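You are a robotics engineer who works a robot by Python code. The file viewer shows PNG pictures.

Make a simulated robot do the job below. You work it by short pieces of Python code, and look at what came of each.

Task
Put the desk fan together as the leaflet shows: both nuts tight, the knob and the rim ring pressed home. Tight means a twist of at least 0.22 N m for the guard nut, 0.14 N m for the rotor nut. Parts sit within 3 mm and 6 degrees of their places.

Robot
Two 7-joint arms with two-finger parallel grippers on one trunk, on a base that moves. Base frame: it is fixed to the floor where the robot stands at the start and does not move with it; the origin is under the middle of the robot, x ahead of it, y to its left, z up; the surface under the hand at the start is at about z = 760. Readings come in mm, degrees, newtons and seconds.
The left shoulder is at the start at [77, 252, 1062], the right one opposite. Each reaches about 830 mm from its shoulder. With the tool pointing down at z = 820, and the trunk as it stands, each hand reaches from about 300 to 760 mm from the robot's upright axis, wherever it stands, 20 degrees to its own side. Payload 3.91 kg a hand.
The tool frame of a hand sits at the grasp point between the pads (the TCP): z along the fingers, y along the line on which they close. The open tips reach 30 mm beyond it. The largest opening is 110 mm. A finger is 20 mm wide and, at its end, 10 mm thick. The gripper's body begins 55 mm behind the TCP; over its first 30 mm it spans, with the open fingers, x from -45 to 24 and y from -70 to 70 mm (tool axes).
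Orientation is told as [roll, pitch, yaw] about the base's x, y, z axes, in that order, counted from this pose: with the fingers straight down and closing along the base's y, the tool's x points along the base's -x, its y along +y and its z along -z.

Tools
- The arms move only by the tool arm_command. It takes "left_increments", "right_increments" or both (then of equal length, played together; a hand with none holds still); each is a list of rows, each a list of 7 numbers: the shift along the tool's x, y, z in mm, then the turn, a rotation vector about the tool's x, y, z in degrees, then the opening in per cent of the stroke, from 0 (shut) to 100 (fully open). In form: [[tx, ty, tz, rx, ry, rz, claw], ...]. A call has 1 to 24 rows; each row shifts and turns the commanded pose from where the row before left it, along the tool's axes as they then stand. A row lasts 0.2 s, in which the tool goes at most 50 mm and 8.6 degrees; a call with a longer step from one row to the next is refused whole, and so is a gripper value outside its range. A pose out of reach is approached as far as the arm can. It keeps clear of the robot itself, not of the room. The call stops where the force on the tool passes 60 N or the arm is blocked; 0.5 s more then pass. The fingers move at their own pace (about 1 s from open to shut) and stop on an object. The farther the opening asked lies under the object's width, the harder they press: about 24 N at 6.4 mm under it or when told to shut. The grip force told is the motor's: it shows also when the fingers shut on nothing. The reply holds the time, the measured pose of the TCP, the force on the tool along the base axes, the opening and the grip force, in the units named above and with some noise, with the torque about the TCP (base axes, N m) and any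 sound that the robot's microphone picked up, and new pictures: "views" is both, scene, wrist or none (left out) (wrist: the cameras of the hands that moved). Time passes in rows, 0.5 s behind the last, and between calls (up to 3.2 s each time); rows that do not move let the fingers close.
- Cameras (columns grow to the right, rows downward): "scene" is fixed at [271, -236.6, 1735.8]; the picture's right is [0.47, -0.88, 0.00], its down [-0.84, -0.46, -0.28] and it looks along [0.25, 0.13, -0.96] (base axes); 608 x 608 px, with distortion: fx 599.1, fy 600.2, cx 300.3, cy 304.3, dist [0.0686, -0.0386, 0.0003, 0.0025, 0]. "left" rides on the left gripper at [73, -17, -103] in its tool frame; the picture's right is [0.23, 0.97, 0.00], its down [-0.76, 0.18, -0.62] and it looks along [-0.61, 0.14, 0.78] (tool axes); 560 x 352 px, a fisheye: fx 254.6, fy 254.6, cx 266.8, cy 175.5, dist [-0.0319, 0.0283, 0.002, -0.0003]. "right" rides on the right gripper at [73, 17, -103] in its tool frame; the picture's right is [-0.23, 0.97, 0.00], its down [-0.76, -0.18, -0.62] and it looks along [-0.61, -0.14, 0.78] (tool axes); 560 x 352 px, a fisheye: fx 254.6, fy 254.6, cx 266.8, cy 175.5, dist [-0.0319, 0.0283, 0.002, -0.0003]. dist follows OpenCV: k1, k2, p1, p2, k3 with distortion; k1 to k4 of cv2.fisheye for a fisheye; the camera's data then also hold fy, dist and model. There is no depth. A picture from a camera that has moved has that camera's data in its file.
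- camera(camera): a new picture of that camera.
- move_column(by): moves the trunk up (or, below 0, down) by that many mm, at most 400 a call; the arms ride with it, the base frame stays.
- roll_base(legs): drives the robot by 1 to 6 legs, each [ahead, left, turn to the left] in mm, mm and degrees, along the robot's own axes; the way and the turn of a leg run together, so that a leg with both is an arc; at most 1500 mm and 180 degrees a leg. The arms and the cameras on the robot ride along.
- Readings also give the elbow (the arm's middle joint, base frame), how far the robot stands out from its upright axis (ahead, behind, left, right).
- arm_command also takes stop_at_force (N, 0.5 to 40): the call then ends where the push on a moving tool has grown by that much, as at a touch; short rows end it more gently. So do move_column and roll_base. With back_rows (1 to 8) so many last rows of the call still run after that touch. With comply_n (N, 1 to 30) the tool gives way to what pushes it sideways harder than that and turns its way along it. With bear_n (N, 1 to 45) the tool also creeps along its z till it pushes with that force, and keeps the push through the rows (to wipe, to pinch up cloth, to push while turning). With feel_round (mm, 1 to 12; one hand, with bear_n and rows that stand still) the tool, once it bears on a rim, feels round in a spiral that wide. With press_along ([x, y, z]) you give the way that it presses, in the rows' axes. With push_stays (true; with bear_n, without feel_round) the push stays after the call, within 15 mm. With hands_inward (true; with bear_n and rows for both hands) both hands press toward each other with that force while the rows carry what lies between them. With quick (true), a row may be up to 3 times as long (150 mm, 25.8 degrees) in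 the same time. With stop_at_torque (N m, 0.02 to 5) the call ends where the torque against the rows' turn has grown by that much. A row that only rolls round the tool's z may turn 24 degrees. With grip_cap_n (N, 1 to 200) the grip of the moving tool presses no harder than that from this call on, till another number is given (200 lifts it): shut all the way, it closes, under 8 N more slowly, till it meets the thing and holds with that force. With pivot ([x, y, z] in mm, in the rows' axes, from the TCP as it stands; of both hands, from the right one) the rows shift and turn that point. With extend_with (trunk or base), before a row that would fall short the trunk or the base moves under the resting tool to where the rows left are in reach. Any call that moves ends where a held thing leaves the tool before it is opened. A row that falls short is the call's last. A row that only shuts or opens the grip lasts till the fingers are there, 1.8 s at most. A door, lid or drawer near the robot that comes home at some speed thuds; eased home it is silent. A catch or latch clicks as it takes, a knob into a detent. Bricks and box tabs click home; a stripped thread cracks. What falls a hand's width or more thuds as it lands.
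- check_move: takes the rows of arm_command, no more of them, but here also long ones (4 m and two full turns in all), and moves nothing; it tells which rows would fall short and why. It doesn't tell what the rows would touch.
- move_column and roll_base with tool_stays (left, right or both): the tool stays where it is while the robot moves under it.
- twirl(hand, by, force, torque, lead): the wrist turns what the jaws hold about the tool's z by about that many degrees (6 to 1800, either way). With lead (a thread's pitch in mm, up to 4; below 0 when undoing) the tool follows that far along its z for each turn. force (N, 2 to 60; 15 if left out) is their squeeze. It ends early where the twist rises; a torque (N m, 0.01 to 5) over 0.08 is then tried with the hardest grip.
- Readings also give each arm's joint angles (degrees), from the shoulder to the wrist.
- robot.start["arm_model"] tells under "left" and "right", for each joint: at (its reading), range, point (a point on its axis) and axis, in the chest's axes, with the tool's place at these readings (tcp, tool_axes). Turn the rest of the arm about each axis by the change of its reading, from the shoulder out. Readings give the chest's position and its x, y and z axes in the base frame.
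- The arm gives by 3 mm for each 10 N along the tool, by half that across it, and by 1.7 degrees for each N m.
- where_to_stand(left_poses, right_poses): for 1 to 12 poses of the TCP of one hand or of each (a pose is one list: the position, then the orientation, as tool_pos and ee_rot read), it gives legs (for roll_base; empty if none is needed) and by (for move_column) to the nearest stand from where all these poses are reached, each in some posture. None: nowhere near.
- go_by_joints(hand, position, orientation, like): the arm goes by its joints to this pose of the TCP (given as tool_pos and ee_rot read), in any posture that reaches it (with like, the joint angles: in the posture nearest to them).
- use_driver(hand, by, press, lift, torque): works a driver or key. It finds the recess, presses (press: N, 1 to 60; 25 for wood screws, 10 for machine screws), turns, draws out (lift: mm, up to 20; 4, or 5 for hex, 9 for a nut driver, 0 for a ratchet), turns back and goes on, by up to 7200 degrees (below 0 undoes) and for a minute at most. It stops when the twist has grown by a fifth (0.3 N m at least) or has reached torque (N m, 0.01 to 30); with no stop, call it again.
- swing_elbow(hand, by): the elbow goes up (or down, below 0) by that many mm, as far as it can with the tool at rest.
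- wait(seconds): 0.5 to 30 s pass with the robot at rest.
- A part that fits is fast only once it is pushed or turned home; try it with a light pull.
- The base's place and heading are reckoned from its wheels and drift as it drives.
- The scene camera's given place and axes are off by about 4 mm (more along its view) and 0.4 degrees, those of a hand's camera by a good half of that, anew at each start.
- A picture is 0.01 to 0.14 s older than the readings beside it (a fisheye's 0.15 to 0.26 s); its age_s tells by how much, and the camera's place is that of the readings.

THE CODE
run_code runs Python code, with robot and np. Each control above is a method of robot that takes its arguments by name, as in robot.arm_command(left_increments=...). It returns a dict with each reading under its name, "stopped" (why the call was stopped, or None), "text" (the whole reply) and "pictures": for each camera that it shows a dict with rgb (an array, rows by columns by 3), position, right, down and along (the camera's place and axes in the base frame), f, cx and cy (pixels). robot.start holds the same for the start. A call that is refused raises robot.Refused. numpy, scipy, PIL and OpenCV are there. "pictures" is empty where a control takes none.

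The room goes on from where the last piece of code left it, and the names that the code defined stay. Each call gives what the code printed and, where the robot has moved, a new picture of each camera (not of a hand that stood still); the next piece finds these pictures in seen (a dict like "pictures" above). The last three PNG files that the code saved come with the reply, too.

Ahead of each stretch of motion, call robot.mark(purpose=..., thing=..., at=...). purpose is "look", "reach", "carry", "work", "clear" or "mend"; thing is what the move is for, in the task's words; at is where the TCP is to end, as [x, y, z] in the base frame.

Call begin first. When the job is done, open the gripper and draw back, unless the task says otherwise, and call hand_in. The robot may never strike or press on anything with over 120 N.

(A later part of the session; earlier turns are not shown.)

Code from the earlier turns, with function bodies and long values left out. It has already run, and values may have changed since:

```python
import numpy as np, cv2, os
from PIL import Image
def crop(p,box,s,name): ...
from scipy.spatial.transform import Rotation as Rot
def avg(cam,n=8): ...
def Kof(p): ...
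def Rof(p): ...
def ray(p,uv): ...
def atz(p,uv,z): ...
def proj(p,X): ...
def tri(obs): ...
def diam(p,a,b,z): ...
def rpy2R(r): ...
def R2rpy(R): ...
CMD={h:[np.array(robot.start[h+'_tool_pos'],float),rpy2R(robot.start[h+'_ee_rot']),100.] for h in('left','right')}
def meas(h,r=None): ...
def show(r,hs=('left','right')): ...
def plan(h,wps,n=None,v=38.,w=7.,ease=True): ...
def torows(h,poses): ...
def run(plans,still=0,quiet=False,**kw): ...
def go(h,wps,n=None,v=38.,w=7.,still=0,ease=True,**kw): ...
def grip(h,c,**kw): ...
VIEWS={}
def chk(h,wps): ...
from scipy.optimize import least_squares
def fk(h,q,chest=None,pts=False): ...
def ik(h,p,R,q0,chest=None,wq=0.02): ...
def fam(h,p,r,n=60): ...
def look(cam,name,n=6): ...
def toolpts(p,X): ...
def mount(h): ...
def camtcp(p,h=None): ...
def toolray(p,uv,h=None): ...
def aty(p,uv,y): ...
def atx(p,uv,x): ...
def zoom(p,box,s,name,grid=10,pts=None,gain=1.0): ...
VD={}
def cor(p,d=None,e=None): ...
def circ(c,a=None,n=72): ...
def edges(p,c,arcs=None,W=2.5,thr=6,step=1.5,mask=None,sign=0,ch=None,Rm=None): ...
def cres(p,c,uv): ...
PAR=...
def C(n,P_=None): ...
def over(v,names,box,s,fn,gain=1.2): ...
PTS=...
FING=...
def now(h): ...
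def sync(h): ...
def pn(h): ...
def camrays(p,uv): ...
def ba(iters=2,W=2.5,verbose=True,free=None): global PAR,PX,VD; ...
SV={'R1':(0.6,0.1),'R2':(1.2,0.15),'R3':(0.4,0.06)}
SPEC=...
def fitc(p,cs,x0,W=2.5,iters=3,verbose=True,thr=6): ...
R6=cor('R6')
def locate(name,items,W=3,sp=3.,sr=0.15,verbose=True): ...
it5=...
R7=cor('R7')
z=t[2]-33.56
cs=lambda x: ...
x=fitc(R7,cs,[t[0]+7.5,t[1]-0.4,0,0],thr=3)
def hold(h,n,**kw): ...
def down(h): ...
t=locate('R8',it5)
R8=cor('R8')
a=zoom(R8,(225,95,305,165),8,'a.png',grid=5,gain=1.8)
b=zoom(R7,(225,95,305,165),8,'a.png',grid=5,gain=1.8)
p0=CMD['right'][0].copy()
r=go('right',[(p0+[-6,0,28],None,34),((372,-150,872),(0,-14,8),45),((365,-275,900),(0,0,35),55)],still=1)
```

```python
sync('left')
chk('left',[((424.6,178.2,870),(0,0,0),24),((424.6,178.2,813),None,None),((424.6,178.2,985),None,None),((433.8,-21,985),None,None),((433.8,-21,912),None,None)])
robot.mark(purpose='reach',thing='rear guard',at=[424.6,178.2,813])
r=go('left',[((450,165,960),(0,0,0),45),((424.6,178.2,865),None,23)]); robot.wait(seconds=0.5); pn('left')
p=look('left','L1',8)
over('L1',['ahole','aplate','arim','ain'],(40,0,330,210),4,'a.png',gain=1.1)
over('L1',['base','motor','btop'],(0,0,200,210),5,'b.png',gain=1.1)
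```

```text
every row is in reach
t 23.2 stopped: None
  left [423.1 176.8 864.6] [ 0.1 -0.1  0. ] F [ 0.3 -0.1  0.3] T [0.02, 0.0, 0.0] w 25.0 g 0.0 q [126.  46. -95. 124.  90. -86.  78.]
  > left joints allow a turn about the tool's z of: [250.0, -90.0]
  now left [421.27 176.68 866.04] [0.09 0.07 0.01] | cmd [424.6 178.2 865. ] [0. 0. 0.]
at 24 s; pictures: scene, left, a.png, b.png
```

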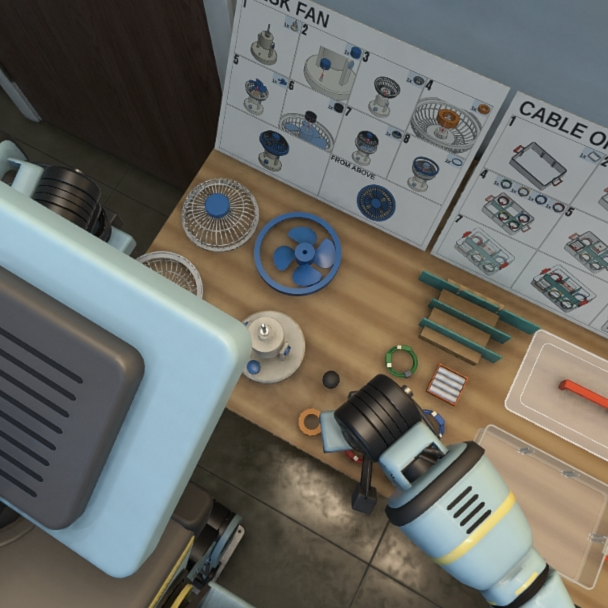

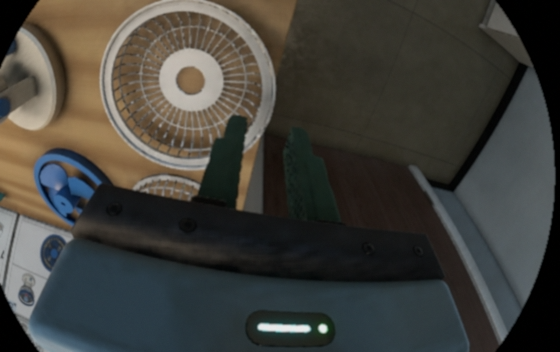

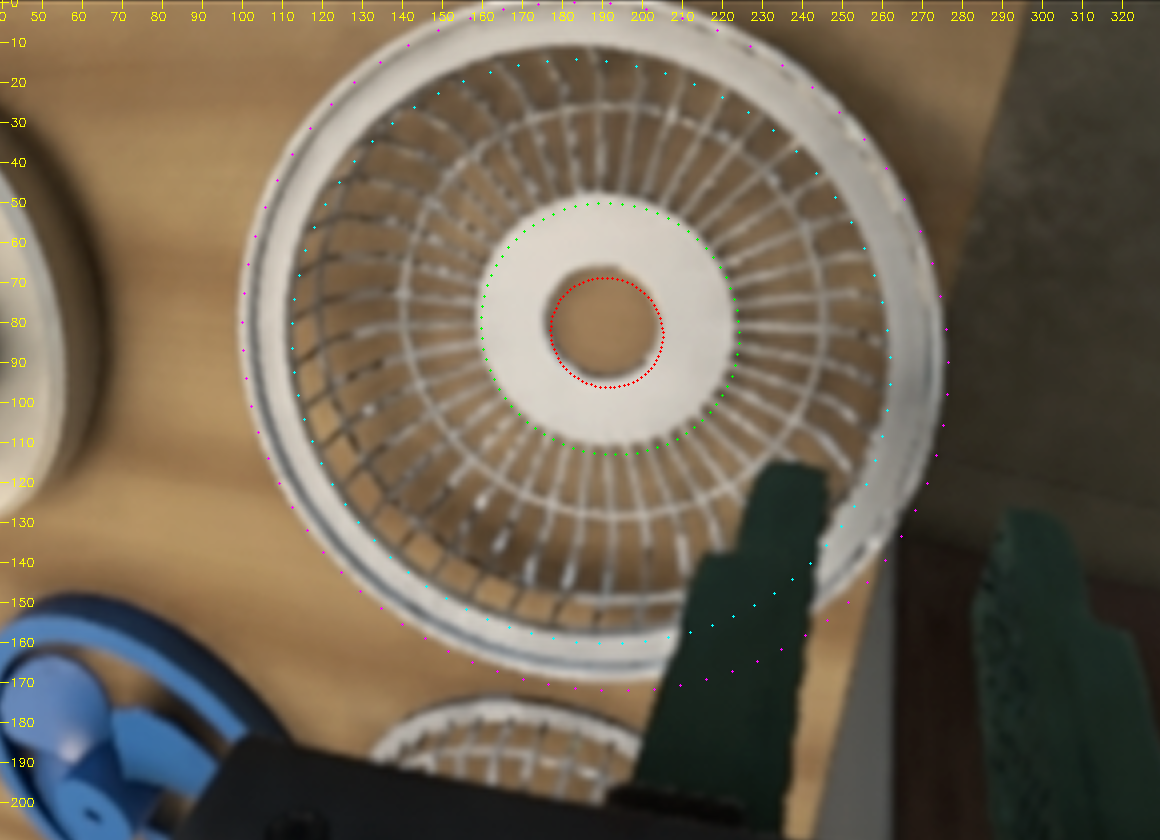

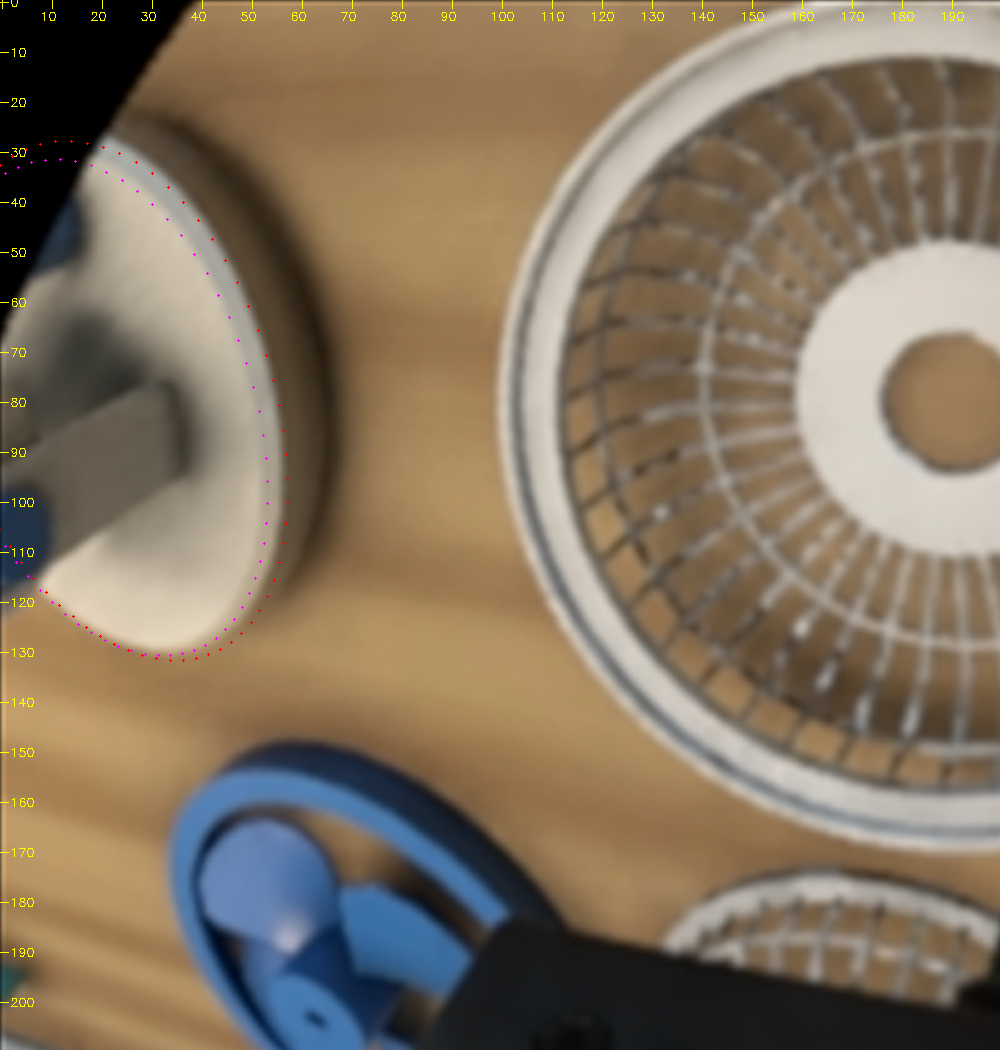

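```python
itL=[('ahole',[(100,260)]),('aplate',None),('ain',[(80,300)]),('arim',[(-120,5)]),('base',[(20,150)]),('btop',[(40,150)]),('gto',[(130,230)])]
locate('L1',itL,W=4)
SPEC+=[('L1',n,a) for n,a in itL]+[('R9','oto',[(60,330)]),('R9','ntop',[(-60,120)]),('R9','base',[(130,200)]),('R8','oto',None),('R8','oti',None),('R8','ntop',None),('R8','base',[(90,260)]),('R8','aplate',[(-30,170)]),('R8','ain',[(130,330)])]
PTS['hole'].append(('L1',(63,203.3)))
FING+=[('L1',(246,117),(1,-12.5)),('L1',(291.5,126.7),(1,12.5)),('L1',(282.7,151),(-1,12.5))]
for v in VIEWS: SV[v]=(0.8,0.08)
SV['R2']=(1.5,0.15)
ba(2,W=2)
for v in('R0','R1','R2','R3','R5','R8','R9','L0','L1'):
    p=VIEWS[v]; e=VD[v]; R=Rof(p); a,b=camtcp(p); dR=R@Rot.from_rotvec(np.radians(e[3:])).as_matrix()@R.T; t=np.array(p['position'])+R@e[:3]+dR@(a-np.array(p['position']))
    print(v,'true-cam',t-a,'true-read',t-p['tcp'])
zoom(VIEWS['L1'],(165,55,215,105),16,'a.png',grid=5)
zoom(VIEWS['R8'],(460,80,510,130),16,'b.png',grid=5)
zoom(VIEWS['S2'],(245,312,285,352),20,'c.png',grid=5,gain=1.2)
```

```text
L1 shift [ 2.88  1.44 -0.  ] rot [-0.05  0.13  0.01] tcp [423.92 178.04 865.86] vs cam [421.27 176.68 866.04] vs read [423.1 176.8 864.6] cost 12.3
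cost 103.08099807721901
kx=579.7(0.6) ky=-176.4(0.4) kz=772.7(0.8) kr=10.6(0.1) tz=760.8(0.8) gx=600.2(0.6) gy=-50.7(0.4) gz=774.0(0.8) gro=74.7(0.2) gri=64.9(0.2) hx=602.1(0.7) hy=-63.4(0.4) hz=785.9(0.8) hr=17.0(0.1) cx=599.6(30.0) cy=103.9(30.0) cz=811.0(30.0) cr=20.1(30.0) bx=432.9(0.5) by=-87.3(0.4) mz=860.1(0.8) mr=27.1(0.1) bz=779.2(0.8) br=59.8(0.1) ox=360.3(0.5) oy=-205.6(0.4) oz=773.2(0.8) oro=20.7(0.1) ori=12.1(0.1) fw=9.4(0.2) fz=28.8(0.7) nx=435.0(0.5) ny=-201.9(0.4) nz=772.8(0.8) nr=13.5(0.1) b2z=782.5(0.9) b2r=56.8(0.2) ax=423.8(0.5) ay=111.6(0.5) az=763.5(0.8) ahr=12.9(0.1) apr=29.0(0.1) arz=795.8(0.8) aro=71.6(0.2) ari=61.4(0.1) afz=792.4(0.8)
{'hole': array([601.8 , -63.61, 785.62]), 'pin': array([390.19, -85.34, 789.58])}
{'scene': array([ 0.7 , -1.68,  5.36, -0.11, -0.15,  0.01]), 'left': array([0.38, 0.37, 0.47, 0.03, 0.12, 0.04]), 'right': array([ 0.68, -0.79,  0.74,  0.02,  0.19, -0.27])}
{'L0': array([ 0.13, -0.03, -0.19,  0.02,  0.01, -0.01]), 'R0': array([ 0.51, -0.75, -0.37,  0.02,  0.03, -0.09]), 'R1': array([-0.39, -0.24, -0.66, -0.03,  0.03,  0.04]), 'R2': array([-0.86,  0.41, -1.62,  0.01,  0.01, -0.06]), 'R3': array([-0.86, -0.82,  0.37,  0.02, -0.04, -0.05]), 'R5': array([ 0.09,  0.18, -0.26, -0.  , -0.01,  0.04]), 'R6': array([-0.48,  2.51, -1.43,  0.09,  0.05, -0.14]), 'R7': array([-0.91,  2.33, -0.52,  0.05, -0.02, -0.1 ]), 'R8': array([0.29, 0.28, 0.38, 0.02, 0.04, 0.  ]), 'L1': array([ 0.29,  1.35,  0.82, -0.04,  0.04, -0.  ]), 'R9': array([-0.56, -0.02, -0.01,  0.01, -0.04, -0.01])}
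[]
R0 true-cam [-0.71  0.74 -0.21] true-read [ 0.74  2.03 -0.57]
R1 true-cam [-0.7  -0.19  0.2 ] true-read [ 0.76 -0.06  0.75]
R2 true-cam [-1.29 -0.66  1.18] true-read [0.06 1.91 0.74]
R3 true-cam [-0.36 -0.82 -0.99] true-read [ 0.44  0.74 -0.43]
R5 true-cam [-0.1   0.07  0.3 ] true-read [-0.06  1.73  0.86]
R8 true-cam [0.52 0.26 0.02] true-read [0.27 2.23 1.8 ]
R9 true-cam [ 0.21 -0.61 -0.02] true-read [0.8  1.53 1.73]
L0 true-cam [-0.2   0.1   0.11] true-read [-0.3   1.55 -0.12]
L1 true-cam [1.51 0.74 0.25] true-read [-0.32  0.62  1.69]
at 24 s; pictures: a.png, b.png, c.png
```

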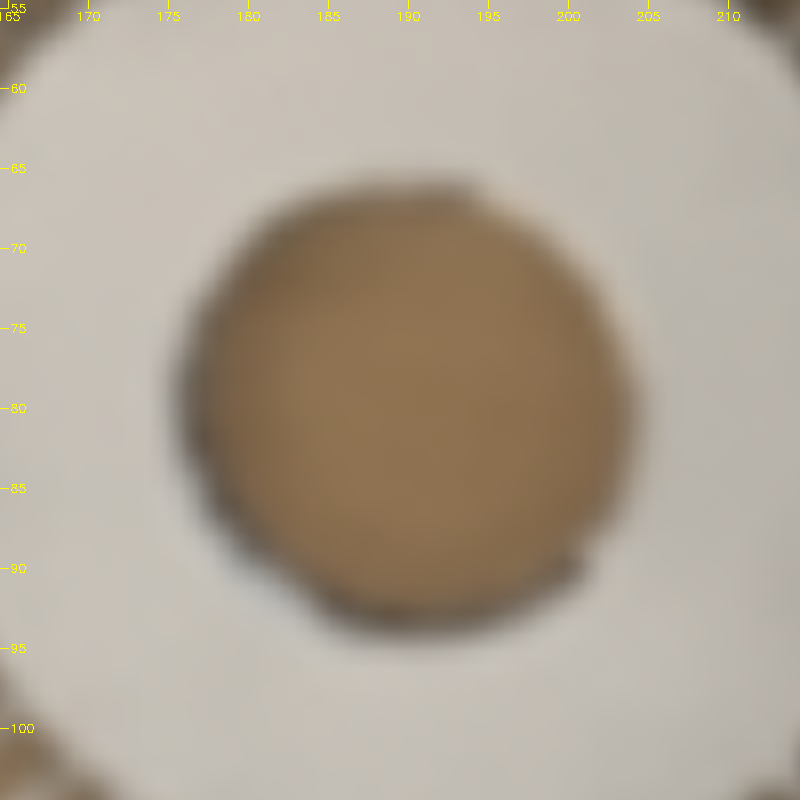

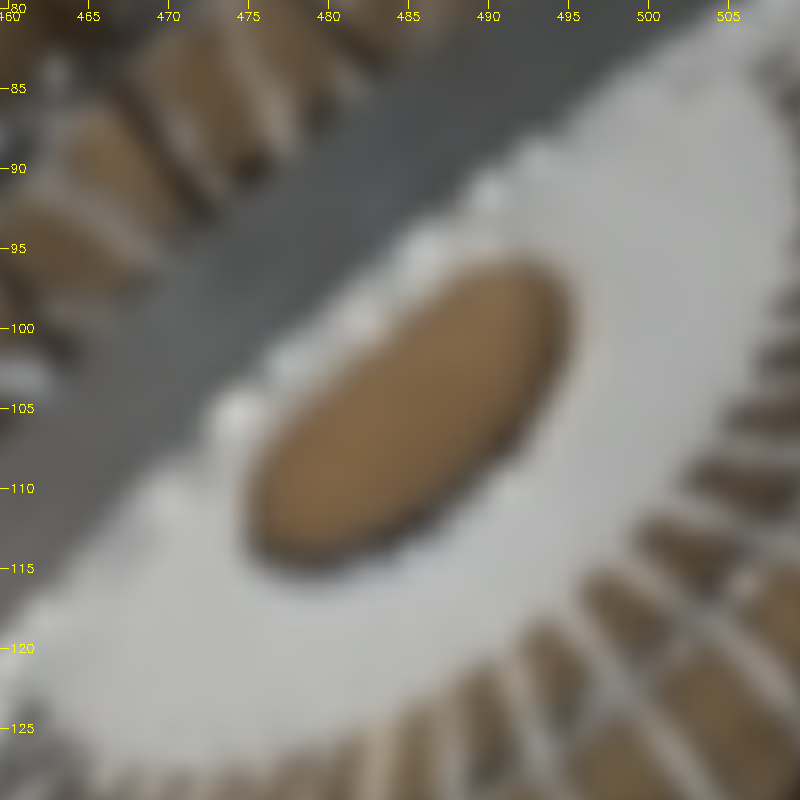

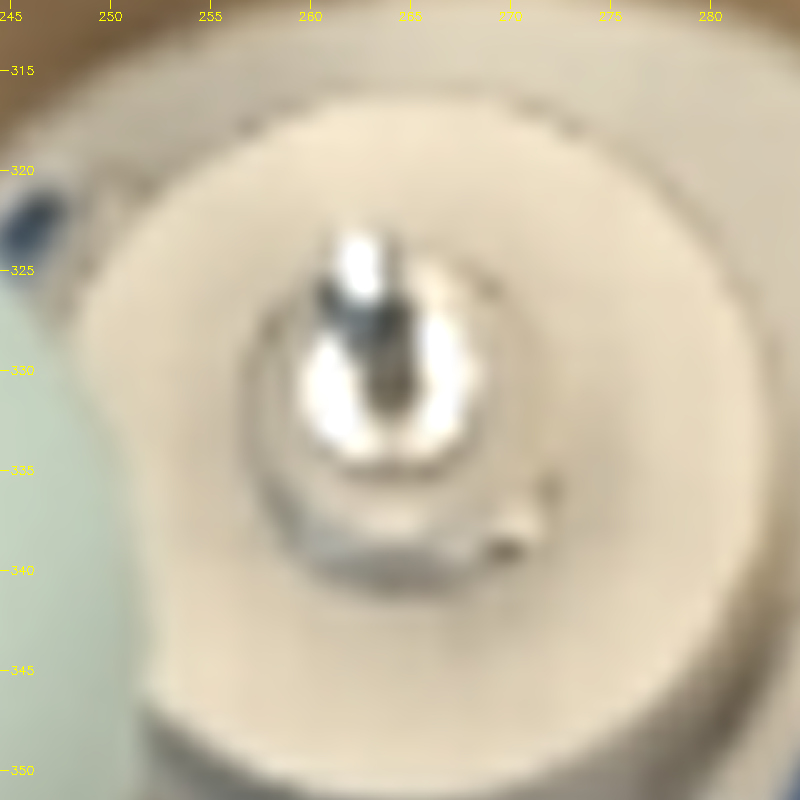

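```python
BIAS=np.array([0.3,1.4,0.7])
def now(h):
    a,b=camtcp(robot.camera(camera=h)['pictures'][h],h); c,d=meas(h)
    return (a+c+BIAS)/2,Rot.from_matrix(np.array([b,b,d])).mean().as_matrix()
def truetcp(v):
    p=VIEWS[v]; e=VD[v]; R=Rof(p); a,b=camtcp(p); dR=R@Rot.from_rotvec(np.radians(e[3:])).as_matrix()@R.T
    return np.array(p['position'])+R@e[:3]+dR@(a-np.array(p['position'])),dR@b
CMD['left'][0],CMD['left'][1]=truetcp('L1')
r=go('left',[((423.8,177.8,813.5),(0,0,0),22)],n=5,still=1); pn('left')
p=look('left','L2',6)
zoom(p,(90,30,340,220),5,'a.png',gain=1.2)
```

```text
t 25.0 stopped: None
  left [426.3 178.4 813.8] [0.1 0.  0. ] F [-0.5 -0.8  0.2] T [-0.03, 0.0, -0.04] w 25.0 g 0.0 q [120.  46. -98. 122.  83. -82.  77.]
  > left joints allow a turn about the tool's z of: [250.0, -90.0]
  now left [426.34 178.84 813.32] [ 0.1   0.05 -0.  ] | cmd [423.8 177.8 813.5] [ 0.  0. -0.]
at 25 s; pictures: scene, left, a.png
```

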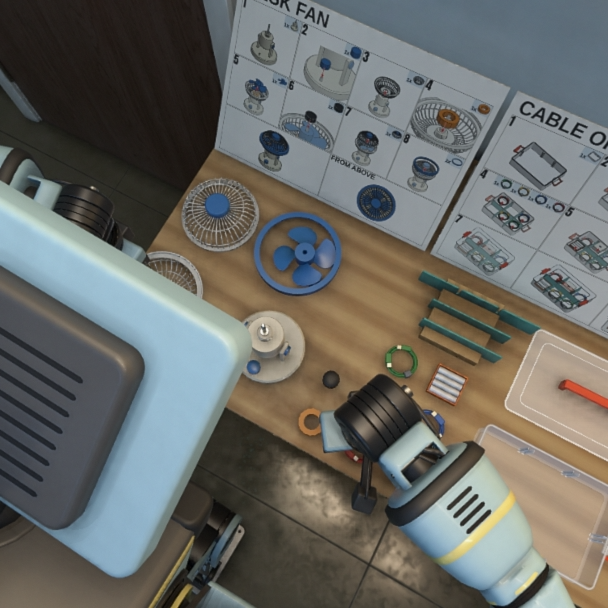

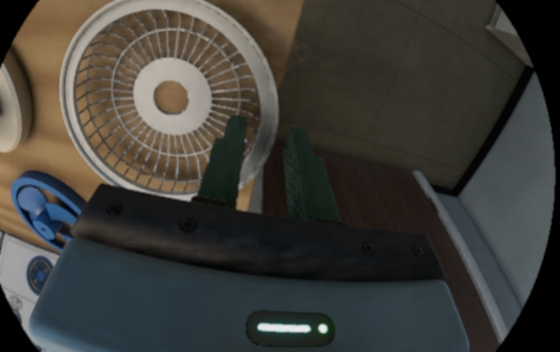

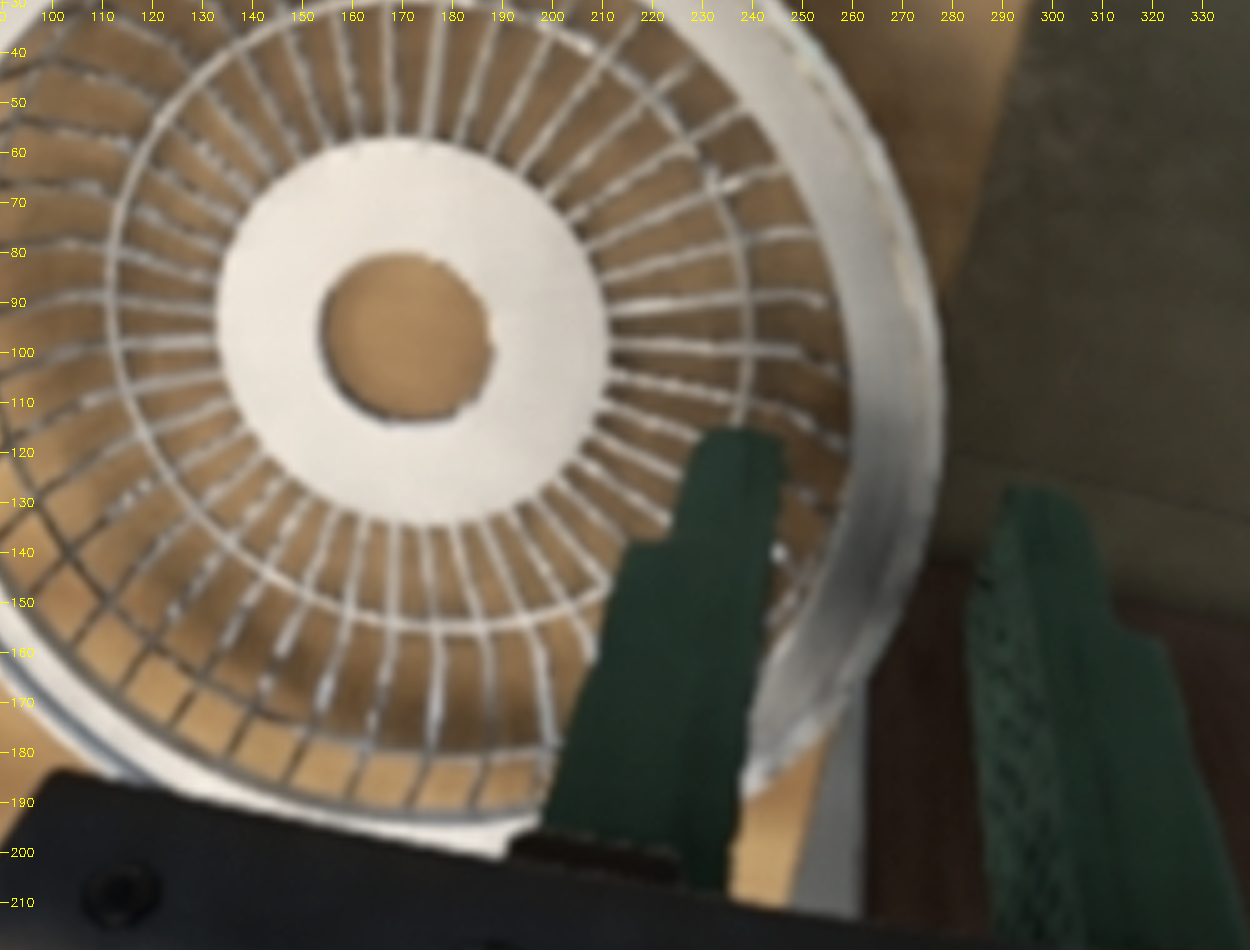

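```python
itA=[('ahole',[(100,260)]),('aplate',None),('ain',[(80,300)]),('arim',[(-120,-40)]),('base',[(20,150)]),('gto',[(130,230)])]
locate('L2',itA,W=4)
r=grip('left',0); pn('left')
p=look('left','L3',6); locate('L3',itA[4:],W=4); over('L3',['ahole','aplate','arim','ain'],(40,0,330,210),4,'a.png',gain=1.1)
```

```text
L2 shift [0.26 0.1  4.85] rot [0.1  0.11 0.04] tcp [426.12 178.23 816.88] vs cam [426.08 177.89 812.15] vs read [426.3 178.4 813.8] cost 10.8
t 25.6 stopped: None
  left [426.4 178.4 814.3] [ 0.  -0.1  0. ] F [1.  0.  0.9] T [-0.1, 0.01, -0.01] w 9.4 g 24.1 q [120.  46. -98. 122.  83. -82.  77.]
  > left joints allow a turn about the tool's z of: [250.0, -90.0]
  now left [426.43 178.79 813.79] [-0.01 -0.02  0.01] | cmd [423.8 177.8 813.5] [ 0.  0. -0.]
L3 shift [ 0.68 -0.19  1.29] rot [-0.01 -0.01  0.  ] tcp [426.86 177.59 813.88] vs cam [426.16 177.79 812.57] vs read [426.4 178.4 814.3] cost 0.7
at 26 s; pictures: scene, left, a.png
```

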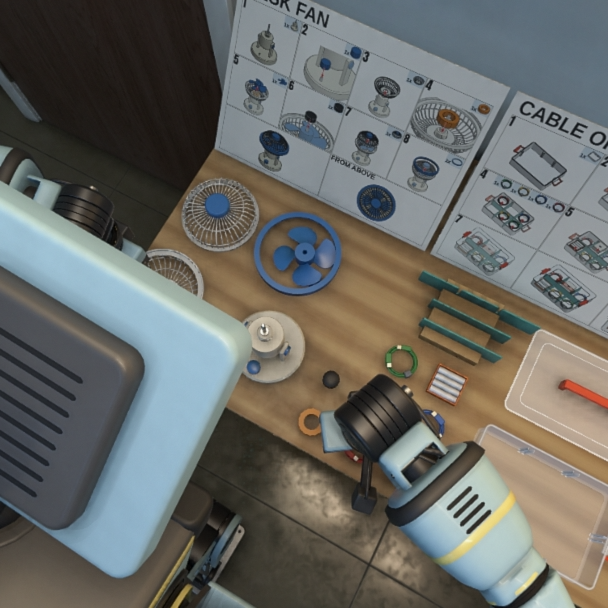

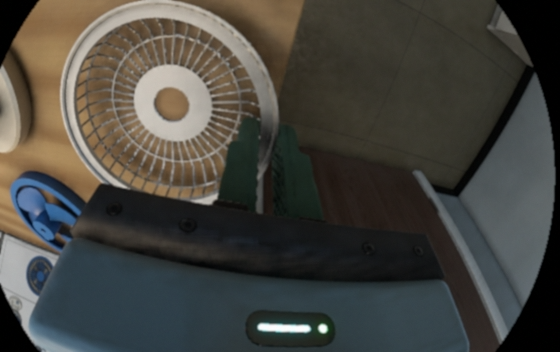

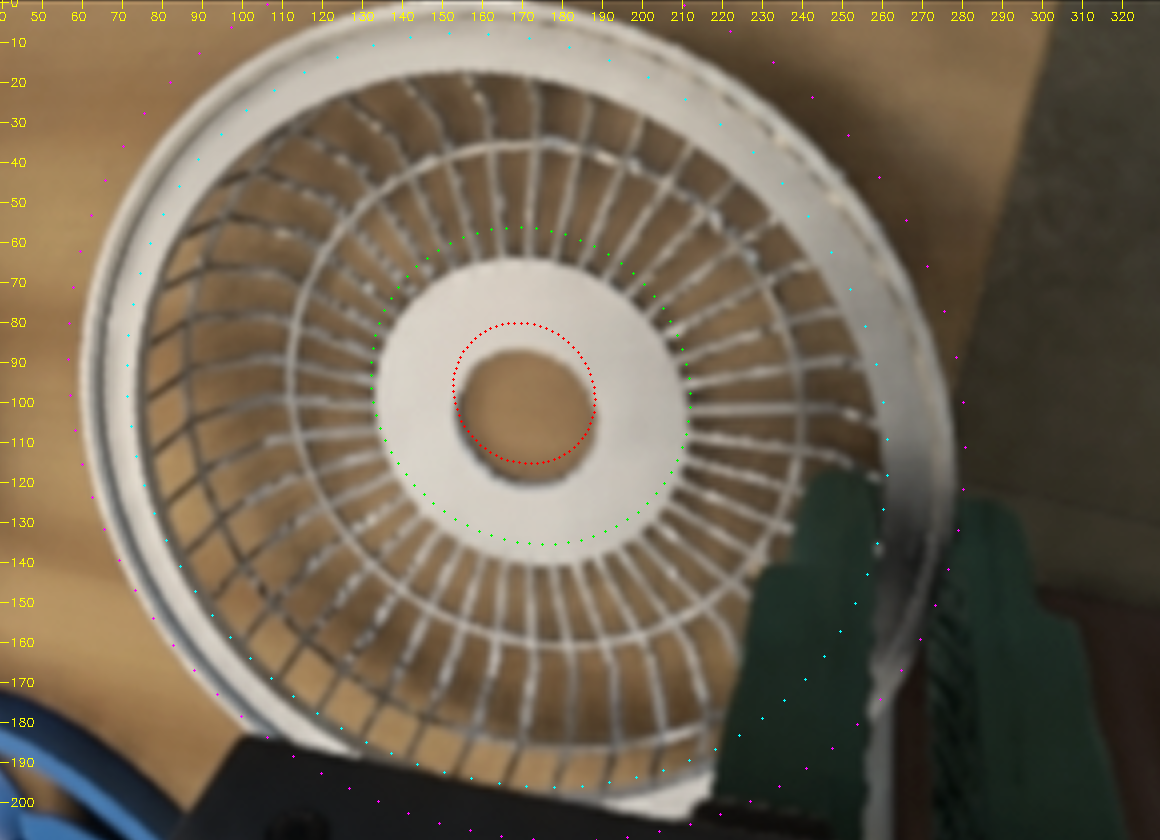

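```python
def inbody(p,x):
    """camera p seen from a body frame with origin x[:3] and tilt x[3:5] (deg about base x, y)"""
    Q=Rot.from_rotvec(np.radians([x[3],x[4],0])).as_matrix(); q=dict(p); q['position']=Q.T@(np.array(p['position'])-x[:3]); q['right'],q['down'],q['along']=(Q.T@Rof(p)).T; return q
def fitbody(p,circs,x0,W=4,sig=(5,5,5,5,5),iters=4,thr=6,mask=None):
    x0=np.array(x0,float); x=x0.copy()
    for it in range(iters):
        q=inbody(p,x); E=[((0,0,z,r),edges(q,(0,0,z,r),a,W=W if it<2 else 1.5,thr=thr,mask=mask)) for z,r,a in circs]; E=[e for e in E if len(e[1])>2]
        def f(x,raw=False):
            q=inbody(p,x); rs=[cres(q,c,uv) for c,uv in E]
            if raw: return rs
            return np.concatenate([np.sign(r)*np.sqrt(2*(np.sqrt(1+(r/0.3)**2)-1))*min(1,np.sqrt(8/len(r))) for r in rs]+[(x-x0)/np.array(sig)])
        s=least_squares(f,x); x=s.x
    print('body',x,'sd',np.sqrt(np.diag(np.linalg.inv(s.jac.T@s.jac))),[(len(r),round(float(np.std(r)),2),round(float(np.mean(r)),2)) for r in f(x,True)])
    return x
def bpts(p,x,circs): q=inbody(p,x); return [proj(q,circ((0,0,z,r))) for z,r,a in circs]
tz=PAR['tz']
RG=[(PAR['az']-tz,PAR['ahr'],[(100,260)]),(PAR['az']-tz,PAR['apr'],None),(PAR['afz']-tz,PAR['ari'],[(110,300)]),(PAR['arz']-tz,PAR['aro'],[(-150,-45)])]
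x=fitbody(cor('L3'),RG,[428,111.6,tz,0,0]); a,b=truetcp('L3'); print(x[:3]-a); OFF=x[:3]-a
robot.mark(purpose='carry',thing='rear guard',at=[432,-21,913])
sync('left')
r=go('left',[((426.4,178,850),None,None),((428,150,940),None,None),((430,95,985),None,None)]); robot.wait(seconds=0.5); pn('left')
p=look('left','L4',8); a,b=now('left'); q=cor('L4')
x=fitbody(q,RG,np.r_[a+OFF,0,0],W=5); print(x[:3]-camtcp(p)[0]); zoom(q,(40,0,330,210),4,'a.png',pts=bpts(q,x,RG))
```

```text
body [429.24 111.62 759.06  -0.29  -0.57] sd [0.12 0.15 0.26 0.24 0.22] [(32, 0.21, -0.15), (159, 0.26, 0.03), (199, 0.29, -0.25), (131, 0.14, 0.17)]
[  2.37 -65.97 -54.83]
t 27.7 stopped: None
  left [429.6  94.5 985. ] [0.1 0.1 0. ] F [ 0.1  0.  -0.6] T [0.04, 0.02, 0.02] w 9.3 g 23.7 q [136.  30. -87. 113. 105. -95.  84.]
  > left joints allow a turn about the tool's z of: [260.0, -90.0]
  now left [429.76  94.89 984.78] [0.1  0.02 0.05] | cmd [430.  95. 985.] [-0.01 -0.02  0.01]
body [431.92  30.26 924.8   -3.82  -0.92] sd [0.16 0.18 0.31 0.38 0.37] [(31, 0.56, -0.22), (110, 0.69, 0.22), (77, 0.74, -0.23), (46, 0.78, 0.14)]
[  2.3  -63.61 -59.07]
at 28 s; pictures: scene, left, a.png
```

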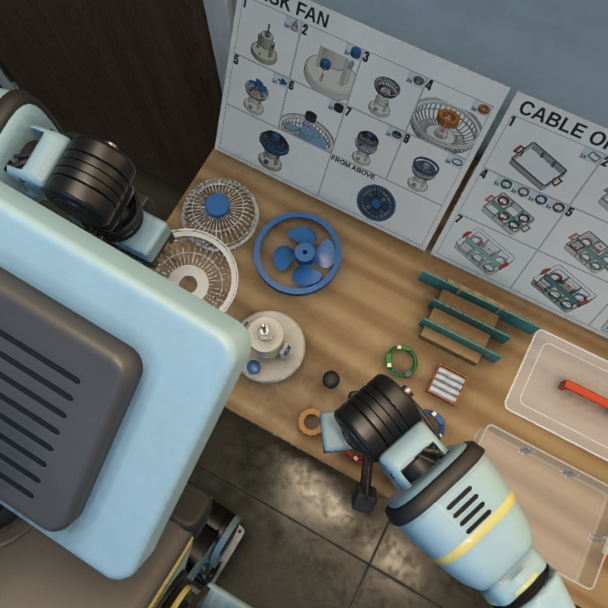

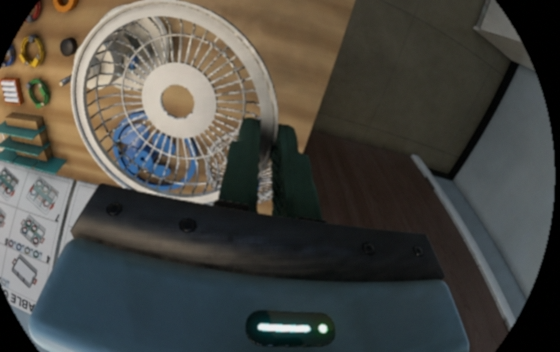

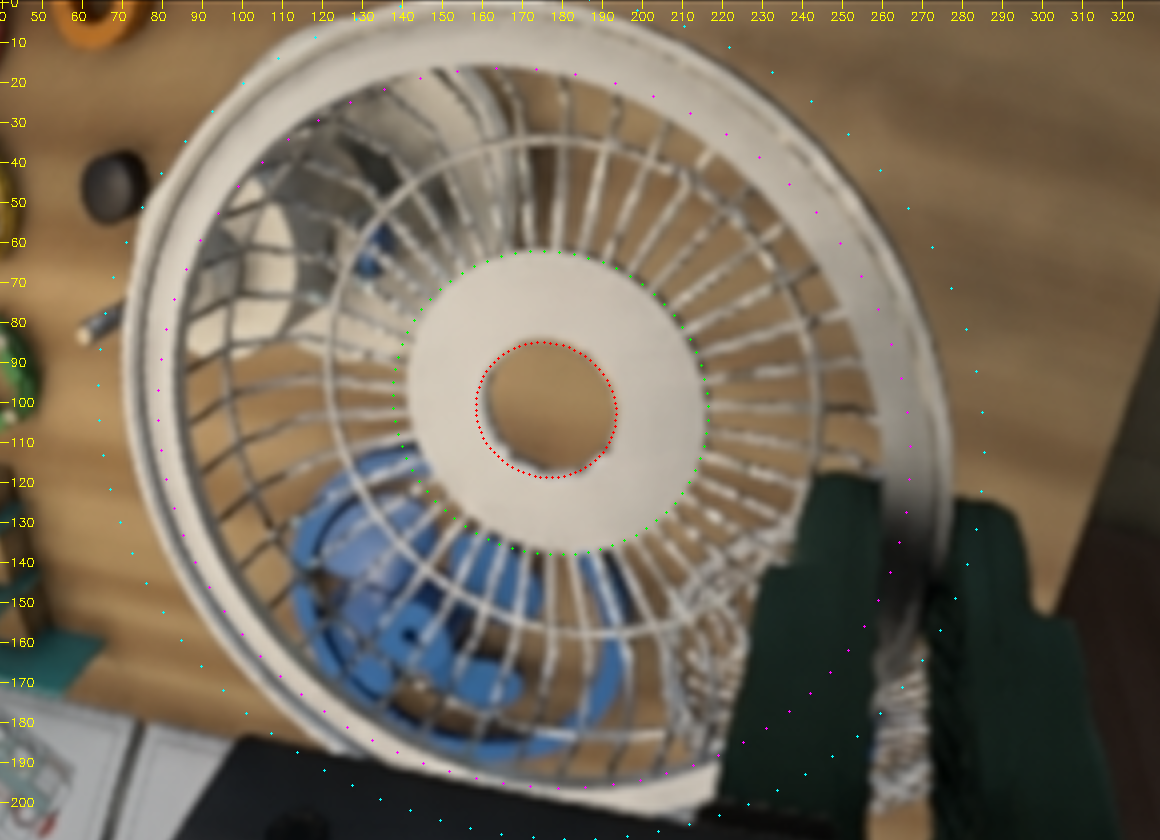

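```python
a=camtcp(p)[0]
x=fitbody(q,RG,np.r_[a+[2.4,-62.4,-61.5],6,0],W=3,iters=5); print(x[:3]-a); zoom(q,(40,0,330,210),4,'a.png',pts=bpts(q,x,RG))
```

```text
body [431.74  30.87 923.78   5.12  -0.72] sd [0.13 0.16 0.3  0.24 0.22] [(30, 0.19, -0.11), (152, 0.28, 0.14), (192, 0.25, -0.18), (121, 0.34, 0.08)]
[  2.12 -63.01 -60.08]
at 28 s; pictures: a.png
```

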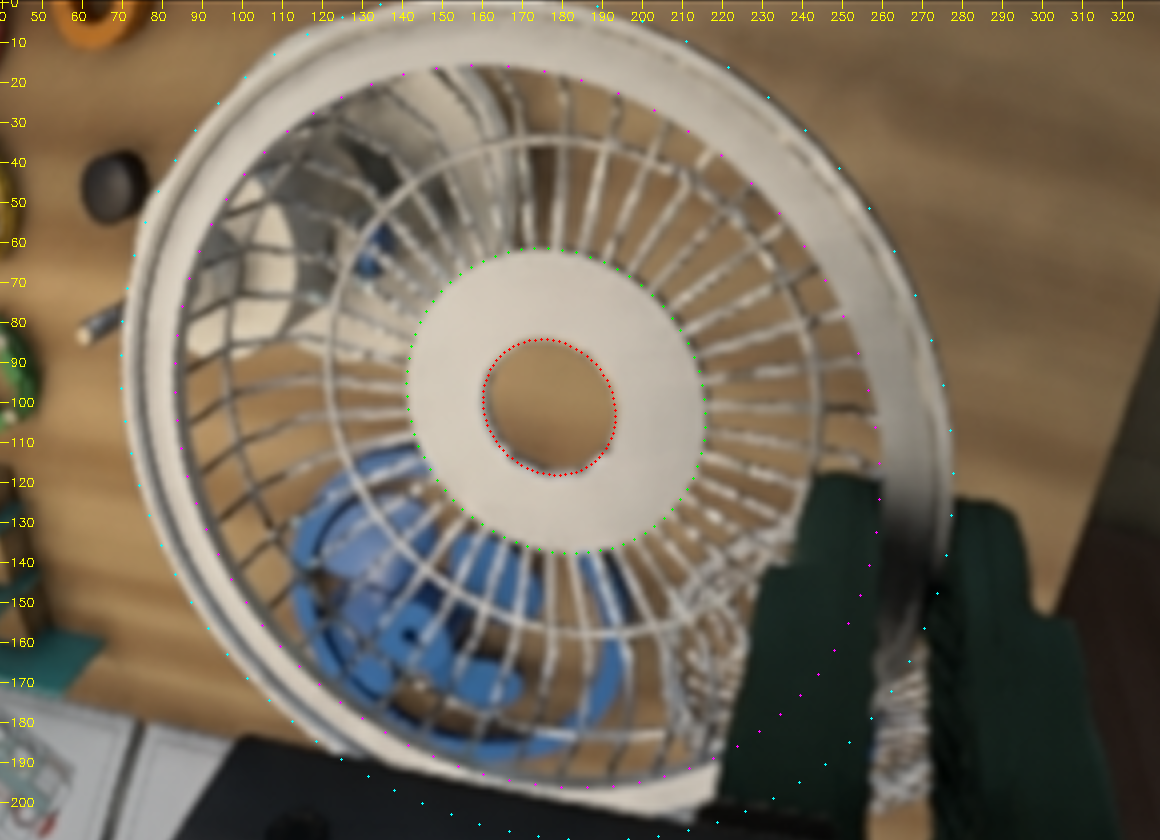

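```python
locate('L4',[('gto',[(150,250)]),('ntop',[(-140,0)]),('base',[(100,170)]),('oto',[(-60,40)])],W=3)
print('shaft top',tri([(cor('S0'),(262.4,324.6)),(cor('R0'),(459.6,61.5)),(cor('L4'),(60.3,83.6))]))
ta,tb=camtcp(VIEWS['L4']); GO=tb.T@(x[:3]-ta); GA=tb.T@Rot.from_rotvec(np.radians([x[3]+0.2,x[4]+0.4,0])).apply([0,0,1.]); print(GO,GA)
def level(R,axis_tool):
    v=R@axis_tool; w=np.cross(v,[0,0,1.]); return Rot.from_rotvec(w/np.linalg.norm(w)*np.arcsin(np.linalg.norm(w))).as_matrix()@R
AX=np.array([PAR['bx'],PAR['by']])
Rg=level(tb,GA); pg=np.r_[AX,927]-Rg@GO; print(pg,R2rpy(Rg))
sync('left')
r=go('left',[((430.4,50,988),Rg,None),(pg,Rg,None)],v=30); robot.wait(seconds=0.5); pn('left')
p=look('left','L5',8); q=cor('L5'); a,b=camtcp(p)
x=fitbody(q,RG,np.r_[a+b@GO,0,0],W=3); print(b.T@(x[:3]-a)); zoom(q,(40,0,330,210),4,'a.png',pts=bpts(q,x,RG)+[proj(q,[np.r_[AX,z] for z in np.arange(860,915,5)])])
```

```text
L4 shift [-0.18  1.44  1.99] rot [ 0.09 -0.05 -0.11] tcp [429.56  95.33 985.93] vs cam [429.62  93.88 983.86] vs read [429.6  94.5 985. ] cost 11.2
shaft top (array([432.87, -87.57, 913.39]), [0.8, 0.9, 0.5])
[ -2.02 -63.12  59.97] [ 0.01 -0.09 -1.  ]
[431.13 -19.03 980.99] [-5.22  0.31  0.06]
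t 29.8 stopped: None
  left [431.  -20.2 980.1] [-5.4  0.1 -0.1] F [-0.2  0.2 -0.8] T [0.04, 0.01, 0.01] w 9.2 g 24.1 q [133.  14. -86. 103. 103. -89.  90.]
  > left joints allow a turn about the tool's z of: [260.0, -100.0]
  now left [430.77 -19.   980.06] [-5.37  0.16  0.01] | cmd [431.13 -19.03 980.99] [-5.22  0.31  0.06]
body [432.3  -87.7  925.12  -0.32  -0.6 ] sd [0.12 0.18 0.27 0.23 0.22] [(30, 0.23, -0.08), (155, 0.31, 0.06), (193, 0.23, -0.19), (114, 0.13, 0.12)]
[ -2.16 -63.14  60.35]
at 30 s; pictures: scene, left, a.png
```

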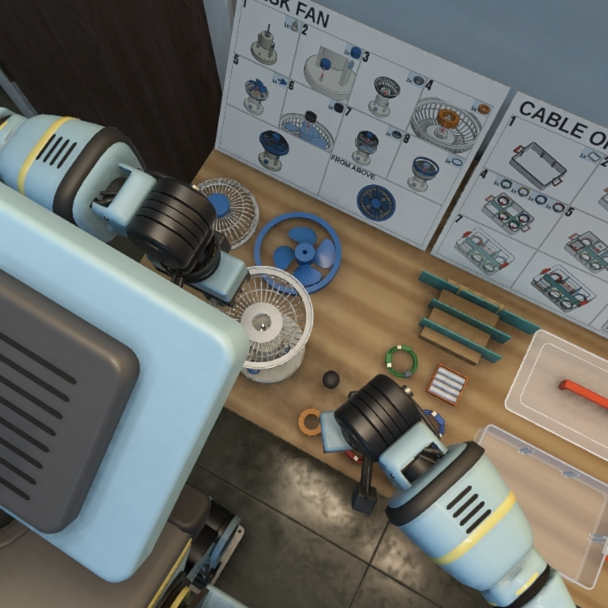

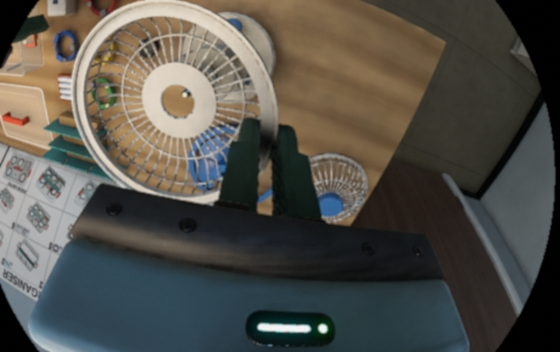

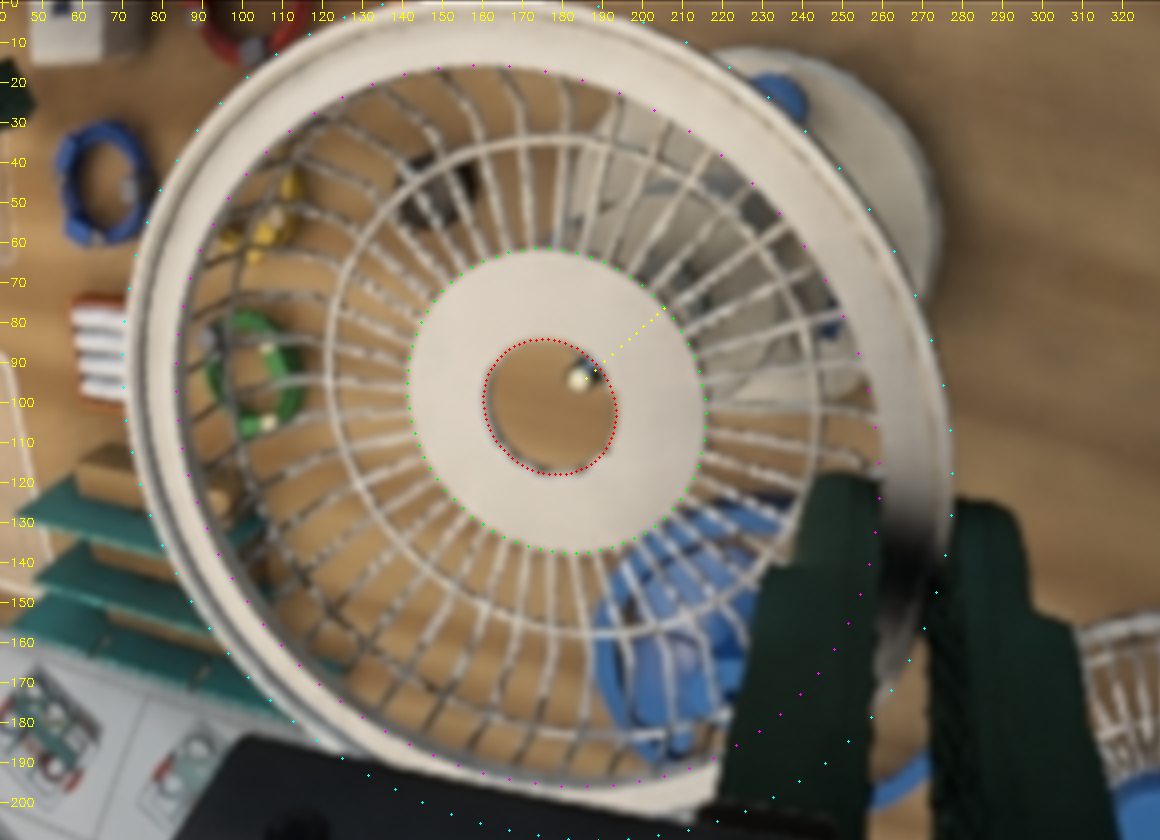

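```python
p0=CMD['left'][0].copy()
r=go('left',[(p0+[0.3,0.2,-43],None,None)],n=6); robot.wait(seconds=0.5); pn('left')
p=look('left','L6',8); q=cor('L6'); a,b=camtcp(p)
x=fitbody(q,RG,np.r_[a+b@GO,0,0],W=3); print(b.T@(x[:3]-a)); zoom(q,(130,55,230,145),10,'a.png',pts=bpts(q,x,RG)+[proj(q,[np.r_[AX,z] for z in np.arange(860,915,5)])])
s=look('scene','S3',10); qs=cor('S3')
xs=fitbody(qs,[(2.7,PAR['apr'],None),(35,PAR['aro'],[(-150,30)]),(31.6,PAR['ari'],[(-150,30)])],np.r_[x[:3]+[0,0,1.5],0,0],W=2,sig=(3,3,0.5,0.5,0.5))
zoom(qs,(235,300,295,360),15,'b.png',grid=5,pts=bpts(qs,xs,RG[:2])+[proj(qs,circ((AX[0],AX[1],876,11.5)))])
```

```text
t 31.7 stopped: None
  left [432.  -18.3 937.3] [-5.4  0.1 -0.1] F [ 0.8 -0.9  0.9] T [0.04, 0.04, 0.01] w 9.2 g 23.7 q [129.  14. -88. 104.  98. -86.  90.]
  > left joints allow a turn about the tool's z of: [260.0, -80.0]
  now left [431.48 -17.9  937.88] [-5.41  0.08  0.02] | cmd [431.43 -18.83 937.99] [-5.22  0.31  0.06]
body [432.74 -87.18 883.83  -0.25  -0.61] sd [0.12 0.18 0.27 0.23 0.22] [(30, 0.26, 0.01), (155, 0.27, 0.12), (192, 0.25, -0.21), (126, 0.14, 0.12)]
[ -2.07 -62.89  60.13]
body [433.53 -85.54 885.29  -0.13   0.2 ] sd [0.21 0.21 0.49 0.33 0.38] [(68, 0.26, 0.07), (104, 0.13, 0.13), (88, 0.14, -0.12)]
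at 32 s; pictures: scene, left, a.png, b.png
```

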